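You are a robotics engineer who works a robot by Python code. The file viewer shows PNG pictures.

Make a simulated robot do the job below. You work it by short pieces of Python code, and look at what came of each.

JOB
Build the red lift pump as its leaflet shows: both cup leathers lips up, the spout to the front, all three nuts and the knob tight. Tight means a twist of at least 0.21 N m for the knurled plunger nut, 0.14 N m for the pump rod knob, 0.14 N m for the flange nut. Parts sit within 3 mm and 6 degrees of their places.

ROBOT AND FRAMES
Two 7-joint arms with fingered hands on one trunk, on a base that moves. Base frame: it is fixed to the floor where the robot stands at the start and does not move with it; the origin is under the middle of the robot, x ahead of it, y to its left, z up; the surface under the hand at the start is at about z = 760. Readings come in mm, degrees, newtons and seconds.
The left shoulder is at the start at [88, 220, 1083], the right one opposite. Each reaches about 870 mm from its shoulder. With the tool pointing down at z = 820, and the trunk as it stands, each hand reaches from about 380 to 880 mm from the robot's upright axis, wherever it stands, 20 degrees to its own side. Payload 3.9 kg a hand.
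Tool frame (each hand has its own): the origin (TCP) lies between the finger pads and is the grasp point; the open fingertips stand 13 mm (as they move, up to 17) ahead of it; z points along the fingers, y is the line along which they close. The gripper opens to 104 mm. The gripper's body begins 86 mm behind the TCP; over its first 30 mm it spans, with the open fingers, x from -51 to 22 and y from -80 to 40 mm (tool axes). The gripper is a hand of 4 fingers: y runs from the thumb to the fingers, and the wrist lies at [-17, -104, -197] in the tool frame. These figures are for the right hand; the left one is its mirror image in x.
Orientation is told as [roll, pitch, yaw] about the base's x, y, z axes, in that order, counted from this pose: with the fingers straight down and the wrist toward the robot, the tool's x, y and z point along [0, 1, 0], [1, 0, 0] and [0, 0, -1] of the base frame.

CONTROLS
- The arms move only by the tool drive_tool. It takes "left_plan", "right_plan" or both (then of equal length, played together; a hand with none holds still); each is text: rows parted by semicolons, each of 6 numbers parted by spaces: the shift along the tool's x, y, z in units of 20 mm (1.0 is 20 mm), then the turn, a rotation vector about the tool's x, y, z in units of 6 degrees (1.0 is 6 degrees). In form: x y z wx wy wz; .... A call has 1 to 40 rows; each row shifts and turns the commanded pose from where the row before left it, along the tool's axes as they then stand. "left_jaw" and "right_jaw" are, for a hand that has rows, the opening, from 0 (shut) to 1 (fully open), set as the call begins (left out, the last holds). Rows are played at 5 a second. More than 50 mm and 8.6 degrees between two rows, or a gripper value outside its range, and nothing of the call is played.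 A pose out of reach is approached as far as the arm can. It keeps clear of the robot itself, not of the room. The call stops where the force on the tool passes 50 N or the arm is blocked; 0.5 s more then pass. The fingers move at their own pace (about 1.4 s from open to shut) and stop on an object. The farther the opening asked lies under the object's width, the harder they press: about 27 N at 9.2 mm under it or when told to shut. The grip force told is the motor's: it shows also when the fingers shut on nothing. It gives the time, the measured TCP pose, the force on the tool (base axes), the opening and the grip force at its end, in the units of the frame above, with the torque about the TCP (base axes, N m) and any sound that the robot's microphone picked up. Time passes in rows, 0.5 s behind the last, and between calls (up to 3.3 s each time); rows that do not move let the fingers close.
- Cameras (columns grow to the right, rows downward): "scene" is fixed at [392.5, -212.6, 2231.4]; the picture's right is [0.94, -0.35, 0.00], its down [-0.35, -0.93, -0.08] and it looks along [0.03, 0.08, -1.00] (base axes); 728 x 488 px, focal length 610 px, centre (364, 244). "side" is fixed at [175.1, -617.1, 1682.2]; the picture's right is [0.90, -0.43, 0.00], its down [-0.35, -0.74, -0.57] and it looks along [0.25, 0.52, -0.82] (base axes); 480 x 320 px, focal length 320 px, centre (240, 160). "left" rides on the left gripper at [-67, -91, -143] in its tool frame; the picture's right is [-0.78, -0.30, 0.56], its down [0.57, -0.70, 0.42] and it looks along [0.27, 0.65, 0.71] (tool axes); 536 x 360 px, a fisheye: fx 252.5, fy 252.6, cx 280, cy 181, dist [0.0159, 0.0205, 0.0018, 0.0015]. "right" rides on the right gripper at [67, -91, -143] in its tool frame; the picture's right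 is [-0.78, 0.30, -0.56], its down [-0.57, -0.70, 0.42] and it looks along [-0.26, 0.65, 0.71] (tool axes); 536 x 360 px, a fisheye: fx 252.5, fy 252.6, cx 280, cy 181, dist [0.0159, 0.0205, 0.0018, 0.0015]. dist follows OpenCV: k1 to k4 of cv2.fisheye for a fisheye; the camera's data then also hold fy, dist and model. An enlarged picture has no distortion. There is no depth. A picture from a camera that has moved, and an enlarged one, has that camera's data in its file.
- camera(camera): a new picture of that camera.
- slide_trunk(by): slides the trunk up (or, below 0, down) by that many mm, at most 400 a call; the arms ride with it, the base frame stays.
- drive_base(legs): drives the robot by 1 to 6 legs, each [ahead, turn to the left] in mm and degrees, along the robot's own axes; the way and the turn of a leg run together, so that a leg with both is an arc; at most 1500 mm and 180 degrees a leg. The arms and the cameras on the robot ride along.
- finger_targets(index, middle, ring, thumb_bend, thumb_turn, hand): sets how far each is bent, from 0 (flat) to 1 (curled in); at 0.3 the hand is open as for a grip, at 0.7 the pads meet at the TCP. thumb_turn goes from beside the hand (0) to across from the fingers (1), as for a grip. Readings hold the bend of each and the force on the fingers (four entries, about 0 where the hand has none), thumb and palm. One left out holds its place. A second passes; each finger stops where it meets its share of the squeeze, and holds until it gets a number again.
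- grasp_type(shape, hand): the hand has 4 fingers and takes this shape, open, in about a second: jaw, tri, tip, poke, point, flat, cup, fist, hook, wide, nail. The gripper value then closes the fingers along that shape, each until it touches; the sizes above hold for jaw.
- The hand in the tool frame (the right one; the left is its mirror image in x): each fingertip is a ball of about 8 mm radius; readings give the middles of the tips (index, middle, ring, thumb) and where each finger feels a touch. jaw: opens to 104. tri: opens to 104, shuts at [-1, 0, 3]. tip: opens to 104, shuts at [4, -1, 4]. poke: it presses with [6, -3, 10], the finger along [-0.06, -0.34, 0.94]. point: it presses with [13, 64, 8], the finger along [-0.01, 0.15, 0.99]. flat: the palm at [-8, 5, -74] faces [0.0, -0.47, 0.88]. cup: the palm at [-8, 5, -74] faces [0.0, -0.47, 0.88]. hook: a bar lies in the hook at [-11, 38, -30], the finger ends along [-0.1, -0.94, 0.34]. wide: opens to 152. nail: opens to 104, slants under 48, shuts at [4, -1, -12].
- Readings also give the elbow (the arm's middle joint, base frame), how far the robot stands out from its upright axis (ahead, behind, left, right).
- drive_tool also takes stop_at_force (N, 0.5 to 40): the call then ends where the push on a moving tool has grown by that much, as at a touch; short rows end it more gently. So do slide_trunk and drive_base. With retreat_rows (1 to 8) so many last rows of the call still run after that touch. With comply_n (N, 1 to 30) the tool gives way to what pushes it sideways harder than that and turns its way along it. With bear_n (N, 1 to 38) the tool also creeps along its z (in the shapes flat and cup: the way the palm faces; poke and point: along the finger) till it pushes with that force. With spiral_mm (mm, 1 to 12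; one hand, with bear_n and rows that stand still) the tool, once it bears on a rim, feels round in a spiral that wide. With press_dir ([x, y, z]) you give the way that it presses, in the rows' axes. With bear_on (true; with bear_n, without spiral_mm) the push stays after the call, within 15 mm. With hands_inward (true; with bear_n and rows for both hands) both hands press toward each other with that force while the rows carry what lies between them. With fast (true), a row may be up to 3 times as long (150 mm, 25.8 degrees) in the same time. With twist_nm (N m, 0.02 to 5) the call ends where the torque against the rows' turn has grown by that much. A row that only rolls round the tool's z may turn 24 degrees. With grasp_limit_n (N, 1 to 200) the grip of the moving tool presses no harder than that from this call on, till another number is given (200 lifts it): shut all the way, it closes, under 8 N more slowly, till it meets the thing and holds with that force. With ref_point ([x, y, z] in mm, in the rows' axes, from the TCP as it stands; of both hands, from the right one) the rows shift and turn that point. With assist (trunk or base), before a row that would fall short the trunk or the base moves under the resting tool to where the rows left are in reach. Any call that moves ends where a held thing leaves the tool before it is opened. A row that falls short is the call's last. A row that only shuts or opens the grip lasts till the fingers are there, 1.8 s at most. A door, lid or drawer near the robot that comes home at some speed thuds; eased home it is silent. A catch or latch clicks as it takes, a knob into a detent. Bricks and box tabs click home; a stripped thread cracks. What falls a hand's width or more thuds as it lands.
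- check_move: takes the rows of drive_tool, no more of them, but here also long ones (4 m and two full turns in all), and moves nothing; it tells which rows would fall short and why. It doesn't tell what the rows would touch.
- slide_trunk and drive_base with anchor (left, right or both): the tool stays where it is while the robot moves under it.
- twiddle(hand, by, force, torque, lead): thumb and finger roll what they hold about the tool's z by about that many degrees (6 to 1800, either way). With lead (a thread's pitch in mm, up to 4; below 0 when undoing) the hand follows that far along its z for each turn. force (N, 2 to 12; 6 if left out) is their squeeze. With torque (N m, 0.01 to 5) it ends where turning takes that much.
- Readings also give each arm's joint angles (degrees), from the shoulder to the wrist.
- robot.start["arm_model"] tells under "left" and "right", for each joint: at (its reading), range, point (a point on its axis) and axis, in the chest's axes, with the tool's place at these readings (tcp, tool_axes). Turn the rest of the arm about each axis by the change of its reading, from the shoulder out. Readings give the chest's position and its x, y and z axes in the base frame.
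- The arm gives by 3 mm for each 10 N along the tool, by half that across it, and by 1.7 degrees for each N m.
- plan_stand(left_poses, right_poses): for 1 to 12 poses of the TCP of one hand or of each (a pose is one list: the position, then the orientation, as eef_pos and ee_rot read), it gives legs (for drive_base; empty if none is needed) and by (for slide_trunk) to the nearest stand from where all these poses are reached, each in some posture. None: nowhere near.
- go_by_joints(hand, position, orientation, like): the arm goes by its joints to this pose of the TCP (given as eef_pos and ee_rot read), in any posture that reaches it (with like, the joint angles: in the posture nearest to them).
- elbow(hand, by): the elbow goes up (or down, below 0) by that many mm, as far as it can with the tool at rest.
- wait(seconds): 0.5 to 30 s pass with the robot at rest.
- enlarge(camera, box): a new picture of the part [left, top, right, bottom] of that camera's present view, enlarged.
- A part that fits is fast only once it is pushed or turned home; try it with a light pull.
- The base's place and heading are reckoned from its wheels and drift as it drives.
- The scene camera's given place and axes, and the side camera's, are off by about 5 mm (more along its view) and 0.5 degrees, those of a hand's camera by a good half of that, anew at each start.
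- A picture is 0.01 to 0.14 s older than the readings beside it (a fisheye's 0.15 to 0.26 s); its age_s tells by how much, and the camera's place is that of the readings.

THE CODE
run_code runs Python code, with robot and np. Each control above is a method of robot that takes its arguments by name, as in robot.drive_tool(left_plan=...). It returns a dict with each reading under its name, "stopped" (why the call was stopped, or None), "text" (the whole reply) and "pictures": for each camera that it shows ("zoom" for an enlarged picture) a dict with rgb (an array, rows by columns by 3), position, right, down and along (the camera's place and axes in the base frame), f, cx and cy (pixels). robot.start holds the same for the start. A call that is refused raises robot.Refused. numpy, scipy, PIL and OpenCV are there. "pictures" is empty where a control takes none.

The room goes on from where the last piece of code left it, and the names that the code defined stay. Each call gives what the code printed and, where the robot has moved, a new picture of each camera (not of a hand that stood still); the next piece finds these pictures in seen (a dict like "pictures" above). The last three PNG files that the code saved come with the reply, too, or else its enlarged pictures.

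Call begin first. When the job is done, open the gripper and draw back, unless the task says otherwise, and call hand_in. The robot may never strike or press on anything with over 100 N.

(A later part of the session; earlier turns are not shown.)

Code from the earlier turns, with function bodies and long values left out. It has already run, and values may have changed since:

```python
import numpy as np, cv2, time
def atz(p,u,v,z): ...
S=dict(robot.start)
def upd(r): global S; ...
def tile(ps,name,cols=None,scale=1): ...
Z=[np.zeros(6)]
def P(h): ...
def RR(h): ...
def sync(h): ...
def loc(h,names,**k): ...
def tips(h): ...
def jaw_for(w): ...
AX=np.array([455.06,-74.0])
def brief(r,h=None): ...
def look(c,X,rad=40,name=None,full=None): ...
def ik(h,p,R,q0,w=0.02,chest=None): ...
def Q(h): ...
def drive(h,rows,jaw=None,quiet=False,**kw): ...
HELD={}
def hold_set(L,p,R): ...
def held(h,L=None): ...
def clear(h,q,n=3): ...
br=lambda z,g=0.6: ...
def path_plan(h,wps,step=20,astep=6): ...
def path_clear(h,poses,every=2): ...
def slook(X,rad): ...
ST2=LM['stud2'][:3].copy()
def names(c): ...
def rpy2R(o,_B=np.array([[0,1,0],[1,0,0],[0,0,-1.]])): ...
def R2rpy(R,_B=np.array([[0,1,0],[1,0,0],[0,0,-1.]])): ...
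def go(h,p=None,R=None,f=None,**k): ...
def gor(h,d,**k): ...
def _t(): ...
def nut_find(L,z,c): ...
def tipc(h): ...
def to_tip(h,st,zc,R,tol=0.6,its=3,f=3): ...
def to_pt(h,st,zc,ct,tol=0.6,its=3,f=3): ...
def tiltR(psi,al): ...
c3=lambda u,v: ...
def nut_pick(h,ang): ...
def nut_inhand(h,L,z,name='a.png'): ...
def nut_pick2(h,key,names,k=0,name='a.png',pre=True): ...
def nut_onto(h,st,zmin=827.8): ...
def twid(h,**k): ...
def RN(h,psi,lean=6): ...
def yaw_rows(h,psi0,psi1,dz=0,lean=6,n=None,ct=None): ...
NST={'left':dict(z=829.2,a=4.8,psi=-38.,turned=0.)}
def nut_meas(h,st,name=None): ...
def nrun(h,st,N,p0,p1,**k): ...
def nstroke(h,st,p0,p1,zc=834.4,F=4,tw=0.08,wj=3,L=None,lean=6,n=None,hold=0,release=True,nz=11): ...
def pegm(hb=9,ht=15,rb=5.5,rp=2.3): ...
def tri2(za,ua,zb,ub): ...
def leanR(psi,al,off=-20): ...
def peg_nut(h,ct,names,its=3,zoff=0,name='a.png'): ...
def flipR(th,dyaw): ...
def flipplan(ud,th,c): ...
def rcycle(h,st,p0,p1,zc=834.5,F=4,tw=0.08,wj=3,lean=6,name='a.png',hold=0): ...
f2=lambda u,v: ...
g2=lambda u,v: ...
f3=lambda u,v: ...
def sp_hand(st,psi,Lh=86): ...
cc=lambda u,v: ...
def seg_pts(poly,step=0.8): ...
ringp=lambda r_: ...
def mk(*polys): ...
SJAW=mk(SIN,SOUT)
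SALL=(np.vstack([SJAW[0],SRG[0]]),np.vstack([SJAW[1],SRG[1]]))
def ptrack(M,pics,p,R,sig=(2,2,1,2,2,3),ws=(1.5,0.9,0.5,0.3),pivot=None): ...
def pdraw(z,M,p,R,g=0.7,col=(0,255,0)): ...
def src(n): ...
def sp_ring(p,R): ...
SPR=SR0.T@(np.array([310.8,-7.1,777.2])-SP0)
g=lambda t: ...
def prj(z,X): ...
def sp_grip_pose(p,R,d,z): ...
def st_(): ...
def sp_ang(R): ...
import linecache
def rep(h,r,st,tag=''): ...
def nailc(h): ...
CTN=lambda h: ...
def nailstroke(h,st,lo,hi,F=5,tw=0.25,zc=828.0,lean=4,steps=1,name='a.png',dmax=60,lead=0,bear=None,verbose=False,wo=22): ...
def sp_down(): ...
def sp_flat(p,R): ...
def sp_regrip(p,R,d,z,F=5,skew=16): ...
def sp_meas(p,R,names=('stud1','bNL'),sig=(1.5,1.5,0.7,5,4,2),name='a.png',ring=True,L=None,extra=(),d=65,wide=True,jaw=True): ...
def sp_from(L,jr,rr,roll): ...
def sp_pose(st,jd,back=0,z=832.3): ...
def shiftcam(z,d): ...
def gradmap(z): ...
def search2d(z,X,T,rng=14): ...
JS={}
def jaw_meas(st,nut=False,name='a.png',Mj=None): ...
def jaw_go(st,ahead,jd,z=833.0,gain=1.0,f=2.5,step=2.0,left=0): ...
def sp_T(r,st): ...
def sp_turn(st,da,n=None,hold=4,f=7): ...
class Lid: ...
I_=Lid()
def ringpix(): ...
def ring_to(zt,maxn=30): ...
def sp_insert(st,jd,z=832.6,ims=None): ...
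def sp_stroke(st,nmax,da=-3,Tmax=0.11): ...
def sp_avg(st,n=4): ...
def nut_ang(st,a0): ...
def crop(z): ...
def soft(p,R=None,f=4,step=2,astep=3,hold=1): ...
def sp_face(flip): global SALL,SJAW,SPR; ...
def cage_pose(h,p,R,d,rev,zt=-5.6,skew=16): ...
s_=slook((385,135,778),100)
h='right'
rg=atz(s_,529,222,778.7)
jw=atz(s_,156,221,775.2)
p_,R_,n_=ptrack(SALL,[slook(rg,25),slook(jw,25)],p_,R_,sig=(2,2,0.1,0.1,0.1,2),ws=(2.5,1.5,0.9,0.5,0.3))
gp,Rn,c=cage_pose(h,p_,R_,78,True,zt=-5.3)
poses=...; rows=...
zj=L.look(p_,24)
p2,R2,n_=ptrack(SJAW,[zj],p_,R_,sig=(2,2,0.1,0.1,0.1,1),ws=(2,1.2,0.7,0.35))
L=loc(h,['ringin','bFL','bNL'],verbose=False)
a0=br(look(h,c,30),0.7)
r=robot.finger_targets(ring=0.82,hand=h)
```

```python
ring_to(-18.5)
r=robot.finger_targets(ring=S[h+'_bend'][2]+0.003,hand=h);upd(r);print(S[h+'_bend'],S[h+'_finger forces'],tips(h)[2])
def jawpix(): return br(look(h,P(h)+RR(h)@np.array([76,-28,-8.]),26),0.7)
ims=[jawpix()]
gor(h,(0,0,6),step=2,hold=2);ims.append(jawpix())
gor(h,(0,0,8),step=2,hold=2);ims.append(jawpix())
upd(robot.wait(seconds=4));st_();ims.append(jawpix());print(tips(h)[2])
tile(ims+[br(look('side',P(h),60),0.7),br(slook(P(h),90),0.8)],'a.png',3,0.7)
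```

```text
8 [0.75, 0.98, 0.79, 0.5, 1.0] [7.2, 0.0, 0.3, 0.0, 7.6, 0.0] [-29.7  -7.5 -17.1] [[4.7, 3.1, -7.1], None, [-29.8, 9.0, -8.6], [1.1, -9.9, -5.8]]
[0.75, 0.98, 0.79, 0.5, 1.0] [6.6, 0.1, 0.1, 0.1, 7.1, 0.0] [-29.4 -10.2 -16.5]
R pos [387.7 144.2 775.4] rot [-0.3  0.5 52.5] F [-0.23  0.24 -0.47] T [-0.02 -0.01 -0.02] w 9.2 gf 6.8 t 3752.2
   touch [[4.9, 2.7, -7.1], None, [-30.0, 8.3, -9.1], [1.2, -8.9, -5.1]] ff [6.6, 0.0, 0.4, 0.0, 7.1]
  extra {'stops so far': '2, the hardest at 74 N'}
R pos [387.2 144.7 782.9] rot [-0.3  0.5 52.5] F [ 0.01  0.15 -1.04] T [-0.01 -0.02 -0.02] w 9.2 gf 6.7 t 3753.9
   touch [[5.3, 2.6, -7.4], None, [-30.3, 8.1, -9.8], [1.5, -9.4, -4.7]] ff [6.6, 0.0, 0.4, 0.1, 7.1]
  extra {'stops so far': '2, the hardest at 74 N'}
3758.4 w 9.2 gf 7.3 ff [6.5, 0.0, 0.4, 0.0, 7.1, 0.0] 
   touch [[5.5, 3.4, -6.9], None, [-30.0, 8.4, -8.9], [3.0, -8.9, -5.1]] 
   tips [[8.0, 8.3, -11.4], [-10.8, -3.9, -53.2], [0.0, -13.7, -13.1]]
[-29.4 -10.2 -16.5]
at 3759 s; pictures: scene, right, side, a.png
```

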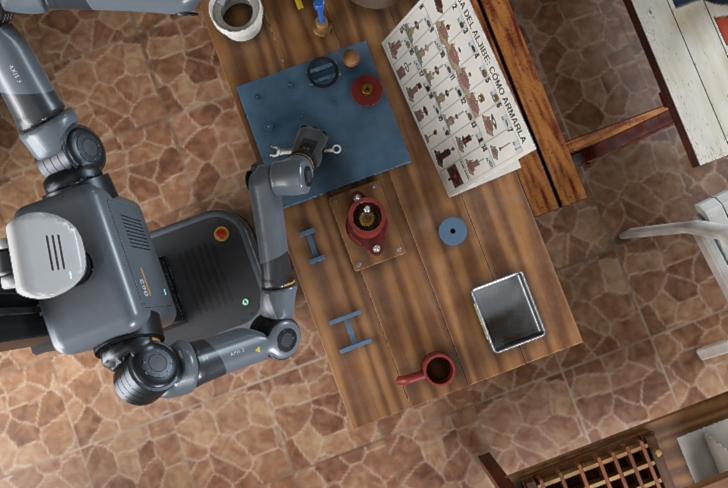

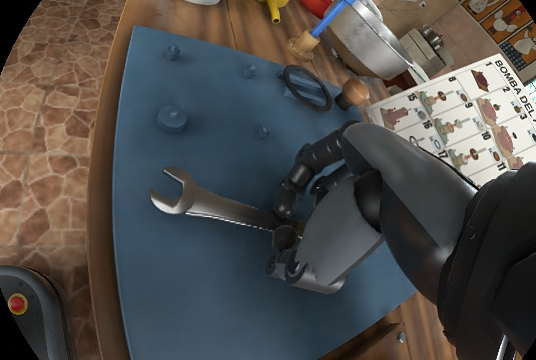

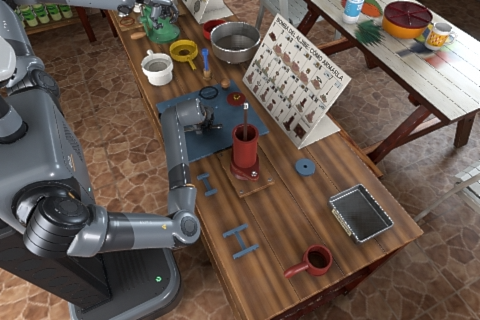

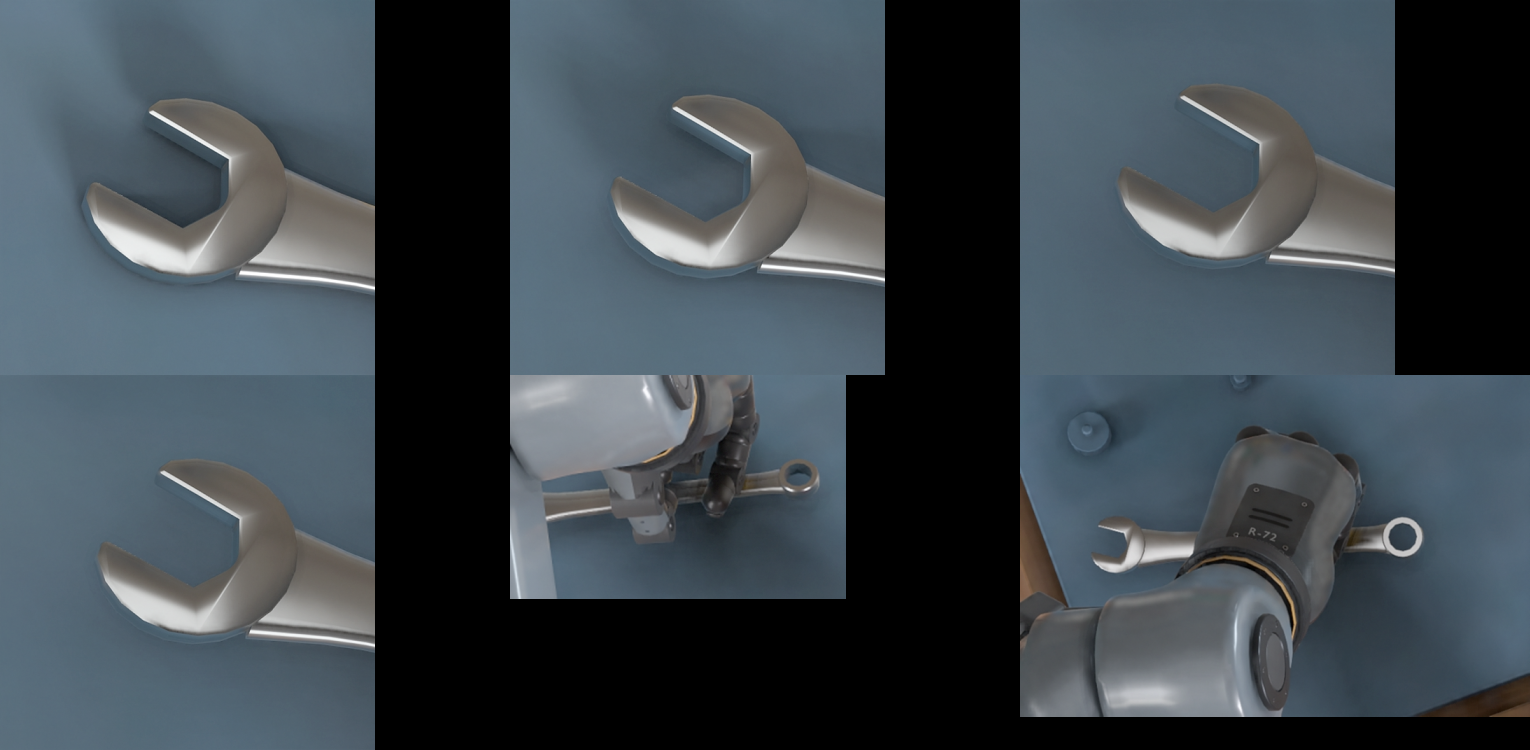

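```python
L=loc(h,['ringin','bFL','bNL'],verbose=False)
j0=L.p+L.R@np.array([78,-27,-8.]);r0=L.p+L.R@np.array([-64,20,-10.])
zj=L.look(j0,26);sj=slook(j0,26);sr=slook(r0,26)
res=[]
for dy in(0,3,-3):
    p_,R_=sp_from(L,(78,-27+dy,-8.),(-64.5,20-dy,-10.),0);res.append(ptrack(SALL,[zj,sj,sr],p_,R_,sig=(2,2,1,6,2,2),ws=(2.5,1.5,0.9,0.5,0.3),pivot=L.p+[0,0,6]))
p_,R_,n_=max(res,key=lambda x:x[2]);p_,R_,n_=ptrack(SALL,[zj,sj,sr],p_,R_,sig=(1,1,1,6,2,2),ws=(0.9,0.5,0.3),pivot=L.p+[0,0,6])
print(p_,sp_ang(R_),n_,L.R.T@(p_-L.p),L.R.T@(sp_ring(p_,R_)-L.p));hold_set(L,p_,R_)
tile([pdraw(z,SALL,p_,R_) for z in(zj,sj,sr)],'a.png',3,0.7)
q0=np.array([10,30,-10,110,50,-80,10.])
for jd in(140,133,110,90,73,63):
    ph,Rh=sp_pose(ST2,jd);q0,e=ik(h,ph,Rh,q0);print(jd,ph,R2rpy(Rh),q0,round(e,2),clear(h,q0,1)[:2])
```

```text
[308.47 171.03 792.65] [  4.4  -0.1 146.9] 306 [ 78.39 -27.45  -8.18] [-64.38  19.79  -9.55]
140 [ 529.81 -173.93  824.21] [-1.7   4.71 45.4 ] [ 39.66  31.54 -19.35  90.72  51.58 -83.56 -13.53] 0.01 [(48, 'cam', 'cyl')]
133 [ 524.86 -182.78  824.21] [-1.7   4.71 38.4 ] [ 37.31  31.79 -18.79  93.88  47.25 -83.72  -6.48] 0.0 [(46, 'cam', 'cyl')]
110 [ 501.76 -206.52  824.21] [-1.7   4.71 15.4 ] [ 30.39  30.58 -17.47 102.99  31.7  -87.89  15.81] 0.01 [(36, 'cam', 'cyl')]
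90 [ 475.46 -218.39  824.21] [-1.7   4.71 -4.6 ] [ 26.19  28.1  -18.12 108.88  18.44 -95.2   34.11] 0.0 [(24, 'cam', 'cyl')]
73 [ 451.03 -220.86  824.21] [ -1.7    4.71 -21.6 ] [  24.24   24.97  -19.87  111.89    8.01 -103.57   48.62] 0.0 [(13, 'cam', 'cyl')]
63 [ 436.69 -218.92  824.21] [ -1.7    4.71 -31.6 ] [  23.8    22.66  -21.21  112.65    2.36 -109.11   56.73] 0.0 [(7, 'cam', 'cyl')]
at 3759 s; pictures: a.png
```

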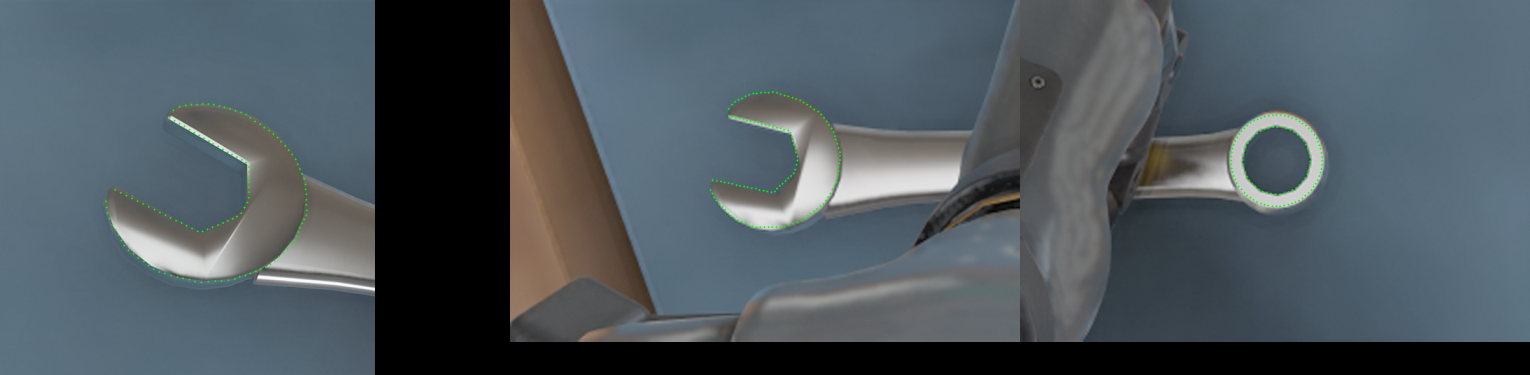

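```python
ph,Rh=sp_pose(ST2,133,back=27,z=834.5)
wps=[([345,95,790],rpy2R([0,3,35])),([322,20,792],rpy2R([0,3,20])),([322,-170,792],rpy2R([0,3,20])),([375,-255,795],rpy2R([0,3,20])),([480,-262,812],Rh),(ph+[0,-25,0],Rh),(ph,Rh)]
rows,poses=path_plan(h,wps,step=11,astep=3);path_clear(h,poses,7);print(len(rows))
a_,b_=HELD[h];m=1e9
for pp,Rp in poses[:-2]:
    for X in(pp+Rp@a_,pp+Rp@(a_+b_@SPR),pp+Rp@(a_+b_@SPR*0.25)):
        dx=max(391-X[0],X[0]-519,0);dy=max(-168-X[1],X[1]-20,0);db=np.hypot(dx,dy)-15
        if X[2]<832 and db<0: m=min(m,np.hypot(X[0]-AX[0],X[1]-AX[1])) ;print('over board',np.round(X))
for i in range(0,len(rows),36):
    r=drive(h,rows[i:i+36]+Z,quiet=True);brief(r,h);assert not r['stopped']
print(Q(h))
JS.update(d=np.zeros(3),da=0,a=43.1)
L=loc(h,['bNR','stud1','bFR','bNL','stud2'],verbose=True)
tile([br(L.look(ST2+[8,-10,-5],32),0.7),br(slook(ST2+[8,-10,-5],32),0.8)],'a.png',2,1)
```

```text
0 [ 44.  15. -55. 103.  31. -75.  26.] 0.0 [(68, 'palm', 'table'), (86, 'wrist', 'cyl')]
7 [ 34.  20. -56. 118.  19. -89.  43.] 0.0 [(73, 'palm', 'table'), (77, 'palm', 'flange')]
14 [ 26.  27. -53. 128.  13. -94.  50.] 0.0 [(48, 'palm', 'flange'), (56, 'palm', 'cyl')]
21 [ 18.  37. -44. 135.  18. -90.  44.] 0.0 [(32, 'palm', 'cyl'), (35, 'palm', 'flange')]
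28 [  8.  46. -31. 140.  26. -84.  37.] 0.0 [(46, 'palm', 'flange'), (53, 'palm', 'cyl')]
35 [  3.  51. -19. 137.  36. -78.  28.] 0.0 [(70, 'palm', 'flange'), (73, 'palm', 's2')]
42 [  6.  54. -13. 128.  47. -75.  18.] 0.0 [(89, 'palm', 'table'), (90, 'palm', 's2')]
49 [ 23.  52. -18. 110.  59. -75.  -1.] 0.0 [(88, 'palm', 's2'), (97, 'palm', 'flange')]
56 [ 38.  46. -24.  94.  60. -76.  -7.] 0.0 [(96, 'cam', 'cyl'), (104, 'palm', 's2')]
61 [ 43.  42. -27.  90.  58. -76.  -5.] 0.0 [(60, 'cam', 'cyl'), (89, 'palm', 'cyl')]
62
over board [390.  32. 799.]
over board [386.  21. 799.]
over board [381.  10. 799.]
over board [377.  -1. 800.]
R pos [ 344.2 -203.5  791.1] rot [ 0.2  2.5 20.3] F [-0.2  0.3 -0.4] T [-0.02  0.01  0.  ] w 9.3 gf 6.6 t 3766.5
   touch [[4.7, 3.5, -6.0], None, [-30.1, 8.1, -9.6], [1.8, -8.6, -4.6]] ff [5.6, 0.1, 0.5, 0.1, 6.9]
  extra {'stops so far': '2, the hardest at 74 N'}
R pos [ 544.5 -200.8  822.7] rot [-1.6  4.4 38.6] F [ 0.3  0.  -0.7] T [0.   0.01 0.03] w 9.3 gf 6.3 t 3772.4
   touch [[5.3, 3.7, -5.7], None, [-28.9, 8.1, -9.2], [2.3, -9.7, -5.2]] ff [5.8, 0.0, 0.4, 0.0, 6.8]
  extra {'stops so far': '2, the hardest at 74 N'}
[ 42.8  42.9 -29.   89.8  58.9 -74.3  -4.4]
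Traceback (most recent call last):
  File "code483", line 13, in <module>
    L=loc(h,['bNR','stud1','bFR','bNL','stud2'],verbose=True)
TypeError: 'numpy.ndarray' object is not callable
at 3773 s; pictures: scene, right, side, 9954_zoom.png
```

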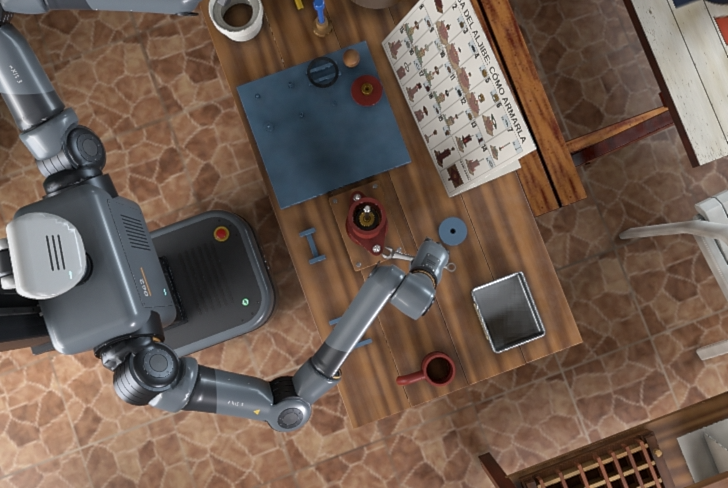

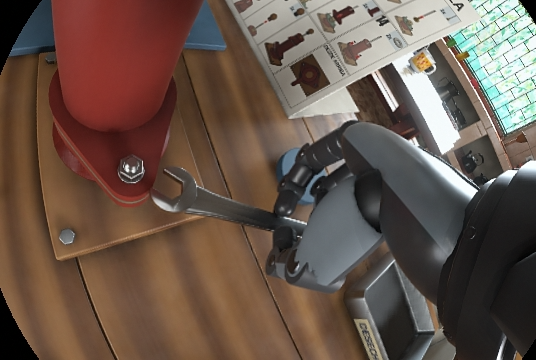

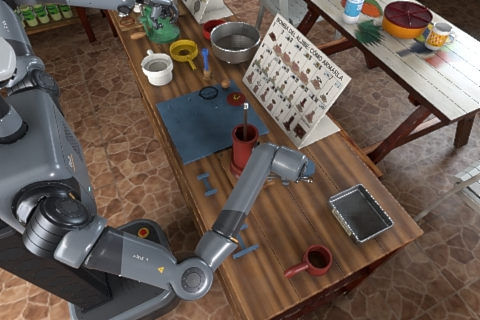

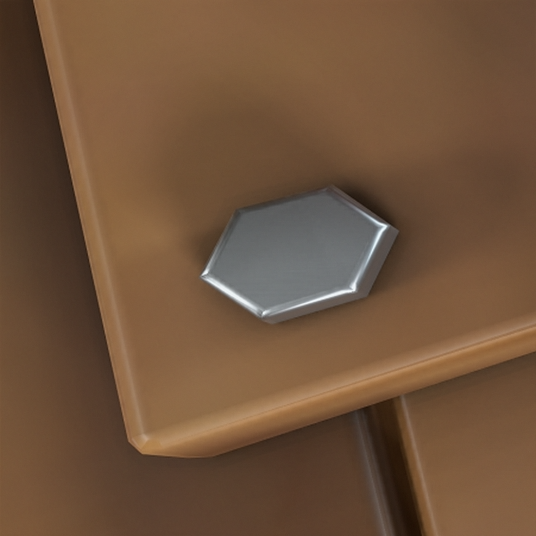

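```python
import re
ks=sorted([k for k in linecache.cache if str(k).startswith('code')],key=lambda k:int(k[4:]))
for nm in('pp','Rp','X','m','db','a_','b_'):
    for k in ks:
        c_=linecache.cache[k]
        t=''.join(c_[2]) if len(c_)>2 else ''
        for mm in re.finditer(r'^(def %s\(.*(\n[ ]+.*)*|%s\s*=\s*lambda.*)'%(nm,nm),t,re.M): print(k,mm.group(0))
def users(nm):
    out=[]
    def names(c):
        s=set(c.co_names)
        for k in c.co_consts:
            if hasattr(k,'co_names'): s|=names(k)
        return s
    for k,f in list(globals().items()):
        if hasattr(f,'__code__') and nm in names(f.__code__): out.append(k)
    return out
print({nm:users(nm) for nm in('pp','Rp','X','m','db','a_','b_','dx','dy')})
```

```text
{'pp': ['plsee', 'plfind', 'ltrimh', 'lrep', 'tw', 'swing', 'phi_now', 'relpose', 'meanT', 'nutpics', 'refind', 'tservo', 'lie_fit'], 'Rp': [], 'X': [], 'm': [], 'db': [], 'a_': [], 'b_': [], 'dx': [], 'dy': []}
at 3773 s; pictures: none, as the robot has not moved
```

```python
import traceback,sys
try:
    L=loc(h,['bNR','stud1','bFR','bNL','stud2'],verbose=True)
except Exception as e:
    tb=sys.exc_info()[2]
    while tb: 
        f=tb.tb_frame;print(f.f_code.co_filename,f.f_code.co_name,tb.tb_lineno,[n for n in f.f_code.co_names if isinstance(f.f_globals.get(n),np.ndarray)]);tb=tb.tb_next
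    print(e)
tile([br(slook(ST2+[8,-10,-5],32),0.8)],'a.png',2,1)
```

```text
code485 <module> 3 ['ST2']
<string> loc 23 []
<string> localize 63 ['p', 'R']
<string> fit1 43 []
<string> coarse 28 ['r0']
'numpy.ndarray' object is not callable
at 3773 s; pictures: a.png
```

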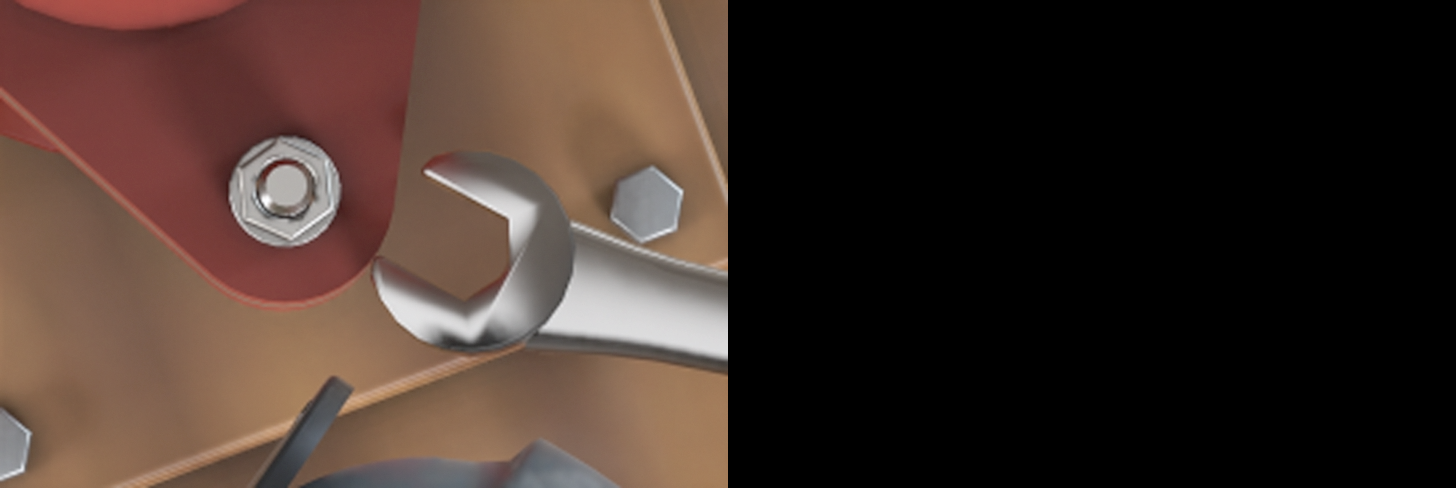

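```python
import os,glob
print(users('r0'),[f for f in os.listdir('.') if not f.endswith('.png')])
found=[]
for k,v in list(globals().items()):
    if isinstance(v,str) and ('def r0' in v or 'r0=lambda' in v): found.append(v)
for f in glob.glob('*.py')+glob.glob('*.txt'):
    t=open(f).read()
    if 'def r0' in t or 'r0=lambda' in t: found.append(t)
for k in ks:
    c_=linecache.cache[k];t=''.join(c_[2]) if len(c_)>2 else ''
    if 'def r0' in t or 'r0=lambda' in t: found.append(t)
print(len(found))
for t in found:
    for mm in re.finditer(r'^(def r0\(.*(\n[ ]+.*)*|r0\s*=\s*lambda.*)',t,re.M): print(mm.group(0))
```

```text
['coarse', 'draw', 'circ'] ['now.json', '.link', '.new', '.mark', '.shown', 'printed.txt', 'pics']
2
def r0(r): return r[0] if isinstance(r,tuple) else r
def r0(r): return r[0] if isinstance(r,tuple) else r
at 3773 s; pictures: none, as the robot has not moved
```

```python
def r0(r): return r[0] if isinstance(r,tuple) else r
def jaw3d(st,name='b.png'):
    L=loc(h,['bNR','stud2','bNL'],verbose=False);p,R=held(h,L)
    zj=L.look(0.5*(p+st)-[0,0,2],28);sj=slook(0.5*(p+st),30)
    res=[ptrack(SJAW,[zj,sj],p+np.array(o,float),R,sig=(1.5,1.5,1.5,4,1.5,2),ws=(1.6,0.9,0.5,0.3)) for o in((0,0,0),(0,0,-1.5))]
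    p2,R2,n=max(res,key=lambda x:x[2]);print('3d jaw',p2,sp_ang(R2),n,'pred',p,'L',L.n,'rd-vis',np.array(S[h+'_eef_pos'])-L.p)
    if name: tile([pdraw(zj,SJAW,p2,R2),pdraw(sj,SJAW,p2,R2)],name,2,0.9)
    return L,p2,R2
L,p_,R_=jaw3d(ST2)
L_,im=nut_meas(h,ST2);print(NST[h])
im=jaw_meas(ST2,nut=True)
FUN={k:v for k,v in globals().items() if callable(v) and not k.startswith('__')}
```

```text
3d jaw [ 476.18 -154.4   827.77] [ -1.3   1.8 133.9] 230 pred [ 474.81 -156.22  831.16] L ['bNR', 'stud2', 'bNL'] rd-vis [-0.36  0.2  -0.46]
{'z': np.float64(824.6660005801301), 'a': np.float64(45.75811581639002), 'psi': 15.0, 'n': 99}
nut [ 0.04  0.02 -5.74] [(np.float64(44.8), 46), (np.float64(45.3), 46), (np.float64(44.3), 43)]
jaw [ 476.08 -154.57  831.1 ] dir 133.7 inl 115 stud ahead 26.65 left 3.72 slip [1.1 1.8 0. ] 0.6
at 3773 s; pictures: b.png, a.png
```

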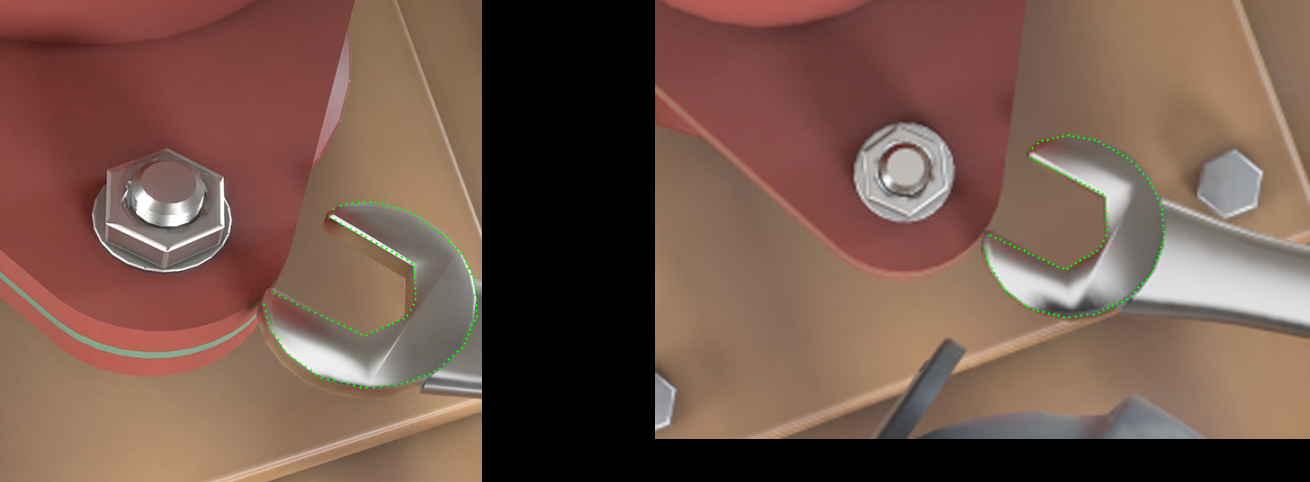

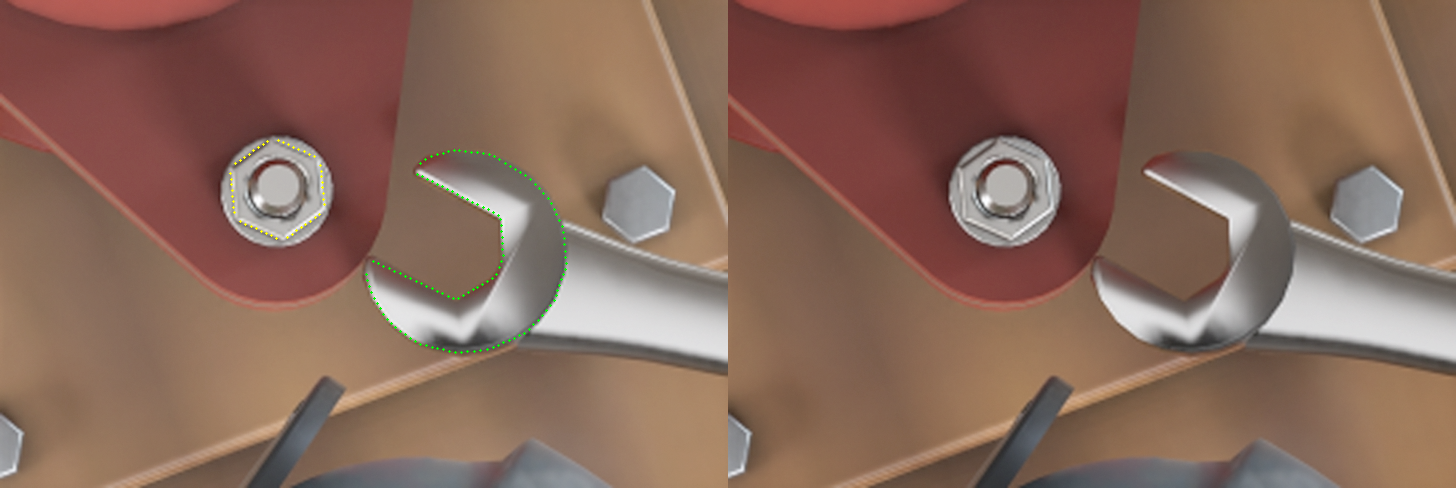

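```python
sync(h);hold_set(L,p_,R_);JS.update(d=np.zeros(3),da=0,a=45.)
gor(h,(2.5,-3,5),step=2,hold=1,f=3)
ph,Rh=sp_pose(ST2,135,back=22,z=833.3);go(h,ph,Rh,step=2,astep=1.5,hold=2,f=3)
L,p_,R_=jaw3d(ST2);hold_set(L,p_,R_);im=jaw_meas(ST2,name=None)
```

```text
R pos [ 548.  -203.8  828.2] rot [-1.6  4.4 38.6] F [0.1 0.2 0.4] T [-0.03  0.   -0.01] w 9.3 gf 6.7 t 3774.0
   touch [[5.2, 3.9, -5.6], None, [-30.0, 7.8, -9.2], [2.2, -8.7, -5.3]] ff [5.7, 0.1, 0.4, 0.0, 6.9]
  extra {'stops so far': '2, the hardest at 74 N'}
R pos [ 540.7 -198.   825.7] rot [ 0.5  3.7 39.9] F [ 0.16  0.03 -0.71] T [-0.05 -0.04  0.03] w 9.3 gf 6.2 t 3775.6
   touch [[5.0, 4.1, -5.8], None, [-30.4, 8.9, -9.2], [2.6, -8.8, -4.8]] ff [5.7, 0.0, 0.4, 0.0, 6.9]
  extra {'stops so far': '2, the hardest at 74 N'}
3d jaw [ 471.04 -153.3   833.51] [  0.4   0.5 134.8] 227 pred [ 470.94 -153.48  834.06] L ['bNR', 'stud2', 'bNL'] rd-vis [ 0.3   0.31 -1.15]
jaw [ 471.12 -153.39  833.52] dir 133.9 inl 115 stud ahead 22.37 left 0.88 slip [ 0.1 -0.1  0. ] -0.9
at 3776 s; pictures: scene, right, side, b.png
```

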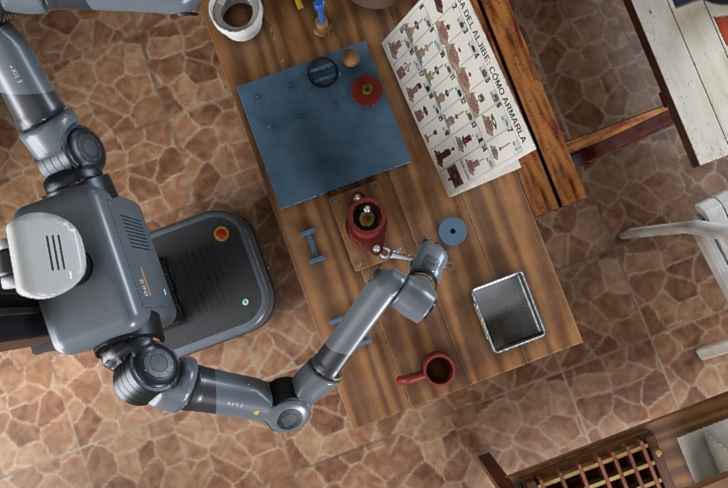

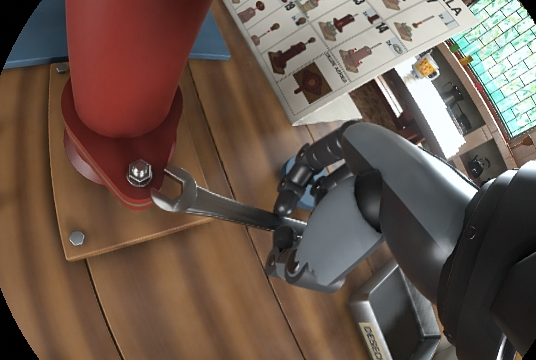

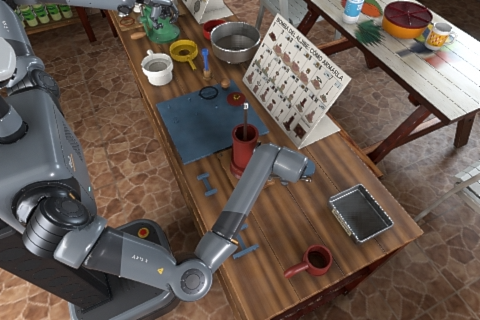

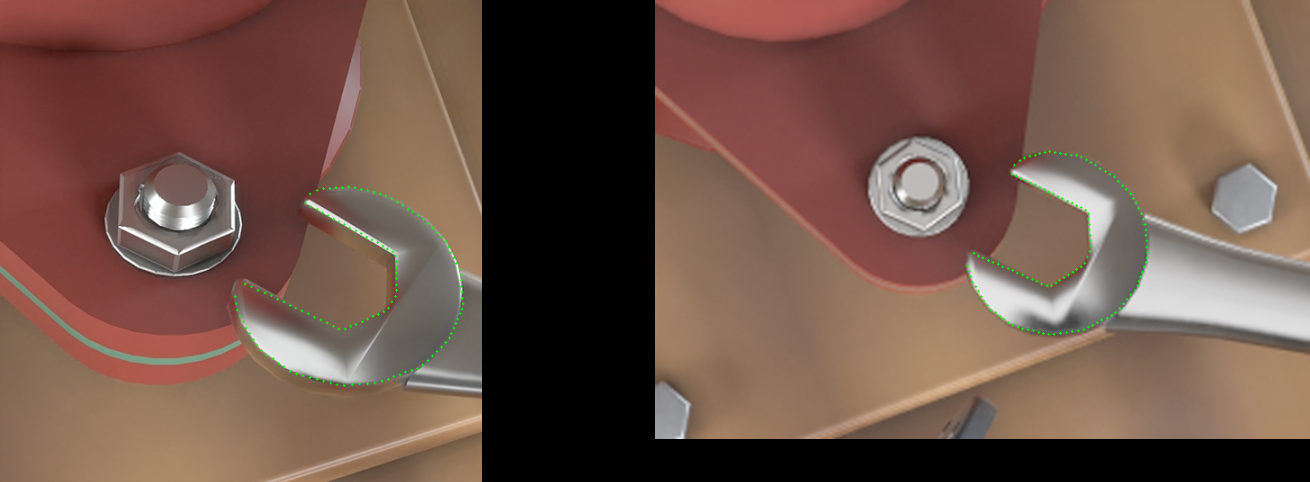

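```python
ims=[];ok=sp_insert(ST2,135,z=832.3,ims=ims);print(ok,S[h+'_touch'])
L,p_,R_=jaw3d(ST2)
```

```text
F [0.41, -0.24, -0.81] ff [5.6 0.4 6.9] z 825.7 
jaw [ 467.8  -150.78  832.31] dir 134.4 inl 119 stud ahead 18.19 left 0.14 slip [-0.1 -0.3  0. ] -1.4
   F [0.3, 0.4, -0.83] ff [5.7 0.4 7. ] z 825.8 
jaw [ 464.89 -147.65  832.31] dir 135.2 inl 123 stud ahead 13.91 left 0.06 slip [-0.3 -0.1  0. ] -1.2
   F [0.37, 0.07, -1.4] ff [5.9 0.5 6.7] z 826.1 
jaw [ 463.06 -146.09  832.4 ] dir 134.7 inl 121 stud ahead 11.52 left -0.03 slip [-0.3 -0.  -0. ] -1.6
   F [-0.06, 0.03, -0.24] ff [5.5 0.  7. ] z 824.4 
jaw [ 460.45 -143.3   831.9 ] dir 134.6 inl 121 stud ahead 7.70 left 0.10 slip [-0.4 -0.   0. ] -1.9
   F [0.8, -0.27, -0.31] ff [5.6 0.2 6.8] z 824.9 
jaw [ 458.43 -141.11  832.06] dir 135.0 inl 118 stud ahead 4.72 left 0.17 slip [ 0.4 -0.2  0. ] -1.9
   F [0.95, -0.67, -0.58] ff [5.7 0.9 7.1] z 825.2 
jaw [ 455.98 -138.46  832.18] dir 135.2 inl 118 stud ahead 1.12 left 0.30 slip [0.7 0.3 0. ] -1.7
True [[5.2, 4.0, -5.9], None, [-30.0, 6.8, -9.0], [2.1, -8.4, -5.1]]
3d jaw [ 455.88 -138.45  832.75] [  0.1   0.9 135.9] 219 pred [ 455.22 -139.32  832.61] L ['bNR', 'stud2', 'bNL'] rd-vis [ 0.05 -0.11 -0.85]
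at 3786 s; pictures: scene, right, side, b.png
```

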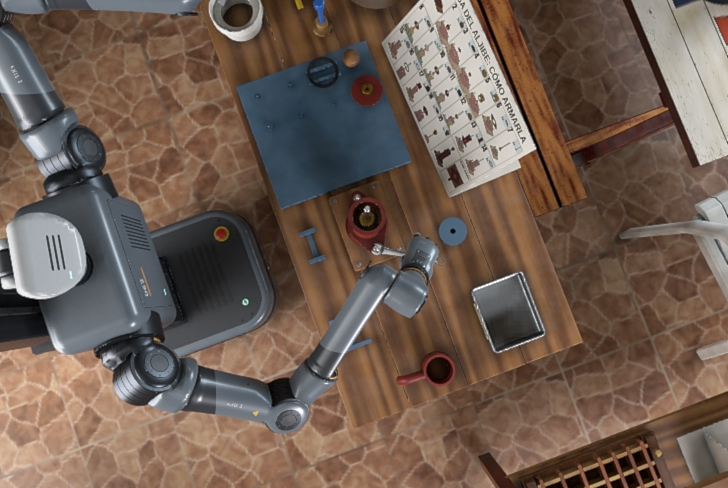

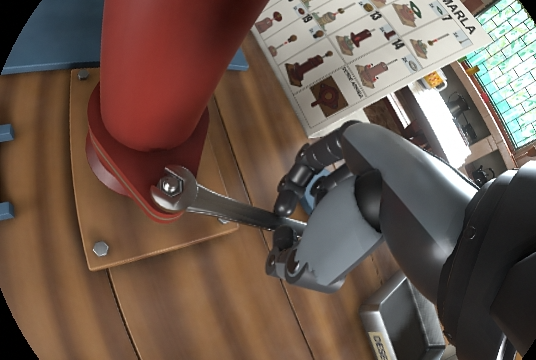

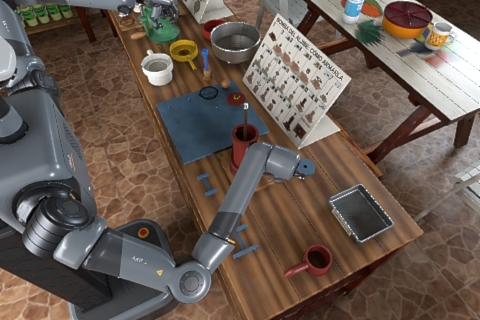

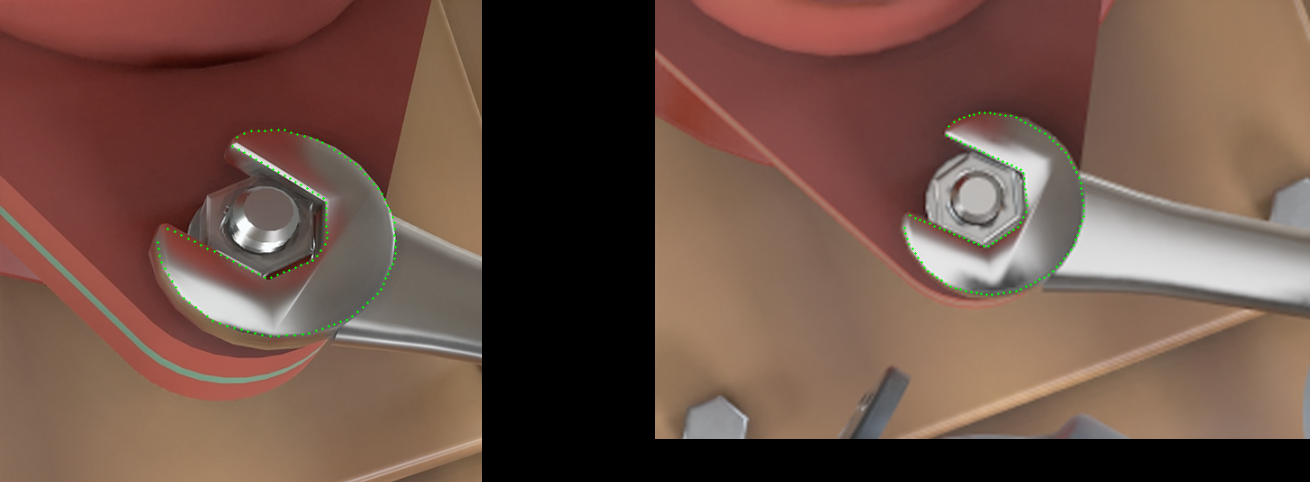

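```python
def stroke2(n,da=-4,Tmax=0.22):
    for i in range(n):
        r,T,T2=sp_turn(ST2,da,n=3,hold=2,f=4.5);tt=r.get(h+'_touch');ff=r[h+'_finger forces']
        cl=clear(h,Q(h),1)[0]
        print('     ',tt,r[h+'_gripper_width'],cl)
        if r['stopped']: sync(h);break
        if T>Tmax or min(ff[0],ff[4])<2.5 or ff[2]>3 or cl[0]<11: break
        ur=P(h)-ST2;ur[2]=0;ur/=np.linalg.norm(ur);Fr=np.array(r[h+'_mean force'])@ur
        if abs(Fr)>1.5: gor(h,ur*np.sign(Fr)*0.8,step=1.5,hold=0)
    return T
T=stroke2(8)
tile([br(look(h,ST2+[0,0,-5],22),0.7),br(look(h,P(h)+RR(h)@np.array([4,-4,-7.]),25),0.7)],'a.png',2,0.9)
```

```text
yaw 38.0 T 0.189 (Tz 0.000) Ftool [-1.1  2.8  0.6] ff [6.4 0.5 7. ] dF*L 0.037  []
      [[5.5, 3.8, -7.1], None, [-30.4, 7.5, -8.5], [2.3, -7.6, -5.3]] 9.3 (55, 'cam', 'cyl')
R pos [ 523.8 -185.9  826.4] rot [ 0.4  3.4 38. ] F [ 0.5  1.7 -1. ] T [ 0.05 -0.04 -0.01] w 9.3 gf 7.2 t 3787.9
   touch [[5.2, 4.6, -6.8], None, [-30.7, 8.3, -9.2], [2.0, -8.1, -5.2]] ff [6.7, 0.0, 0.4, 0.0, 7.0]
  extra {'stops so far': '2, the hardest at 74 N'}
yaw 34.2 T 0.229 (Tz 0.020) Ftool [0.5 2.5 0.7] ff [7.  0.2 6.7] dF*L -0.019  []
      [[5.8, 4.1, -7.3], None, None, [2.3, -7.5, -4.7]] 9.3 (53, 'cam', 'cyl')
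at 3790 s; pictures: scene, right, side, a.png
```

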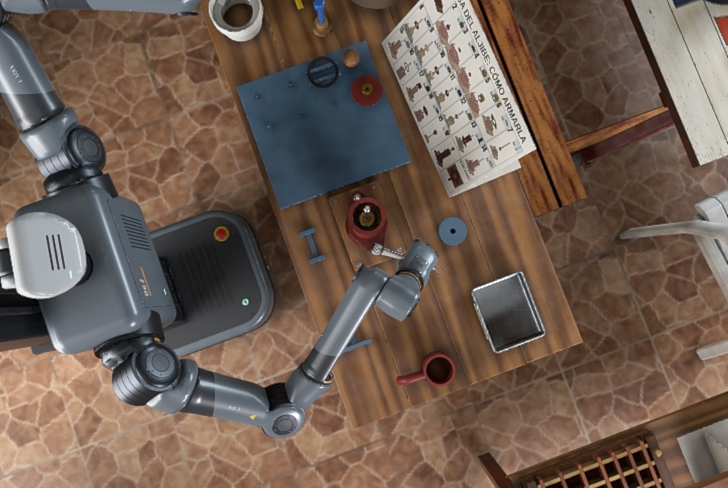

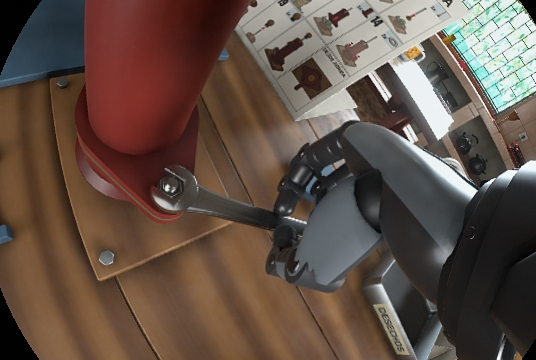

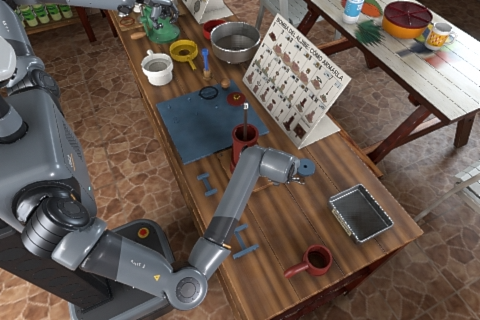

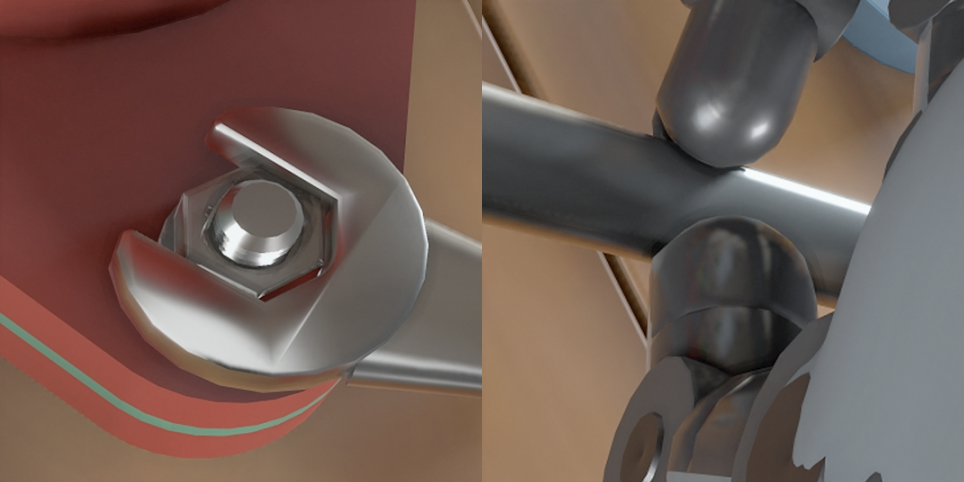

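```python
ims=[]
for i in range(4):
    T=stroke2(1,da=-3.5,Tmax=1);ims.append(crop(br(slook(ST2+[0,0,-5],16),0.8)))
    if T>0.30 or min(S[h+'_finger forces'][0],S[h+'_finger forces'][4])<2.5: break
tile(ims,'a.png',4,0.9)
```

```text
yaw 30.8 T 0.230 (Tz -0.010) Ftool [1.3 2.6 1. ] ff [7.1 0.7 6.9] dF*L -0.012  []
      [[6.2, 4.3, -6.3], None, [-29.7, 7.7, -9.6], [2.1, -7.8, -4.6]] 9.3 (52, 'cam', 'cyl')
yaw 27.3 T 0.221 (Tz -0.010) Ftool [1.3 2.5 0.2] ff [7.2 0.1 6.7] dF*L -0.031  []
      [[5.8, 4.0, -7.3], None, None, [1.4, -7.2, -4.8]] 9.3 (50, 'cam', 'cyl')
yaw 23.8 T 0.223 (Tz 0.000) Ftool [1.7 2.3 0.6] ff [7.4 0.2 6.5] dF*L -0.056  []
      [[6.3, 4.0, -6.9], None, None, [3.5, -8.4, -4.9]] 9.3 (49, 'cam', 'cyl')
yaw 20.1 T 0.256 (Tz 0.030) Ftool [2.4 2.1 0.5] ff [7.6 0.2 6.7] dF*L -0.056  []
      [[5.9, 4.1, -7.0], None, None, [2.6, -8.1, -4.9]] 9.3 (47, 'cam', 'cyl')
R pos [ 506.  -205.   825.3] rot [ 0.4  3.9 20. ] F [2.1 1.3 0. ] T [ 0.02 -0.01 -0.01] w 9.3 gf 7.4 t 3796.3
   touch [[5.6, 3.7, -7.3], None, None, [2.1, -8.8, -4.4]] ff [7.6, 0.1, 0.0, 0.0, 6.5]
  extra {'stops so far': '2, the hardest at 74 N'}
at 3797 s; pictures: scene, right, side, a.png
```

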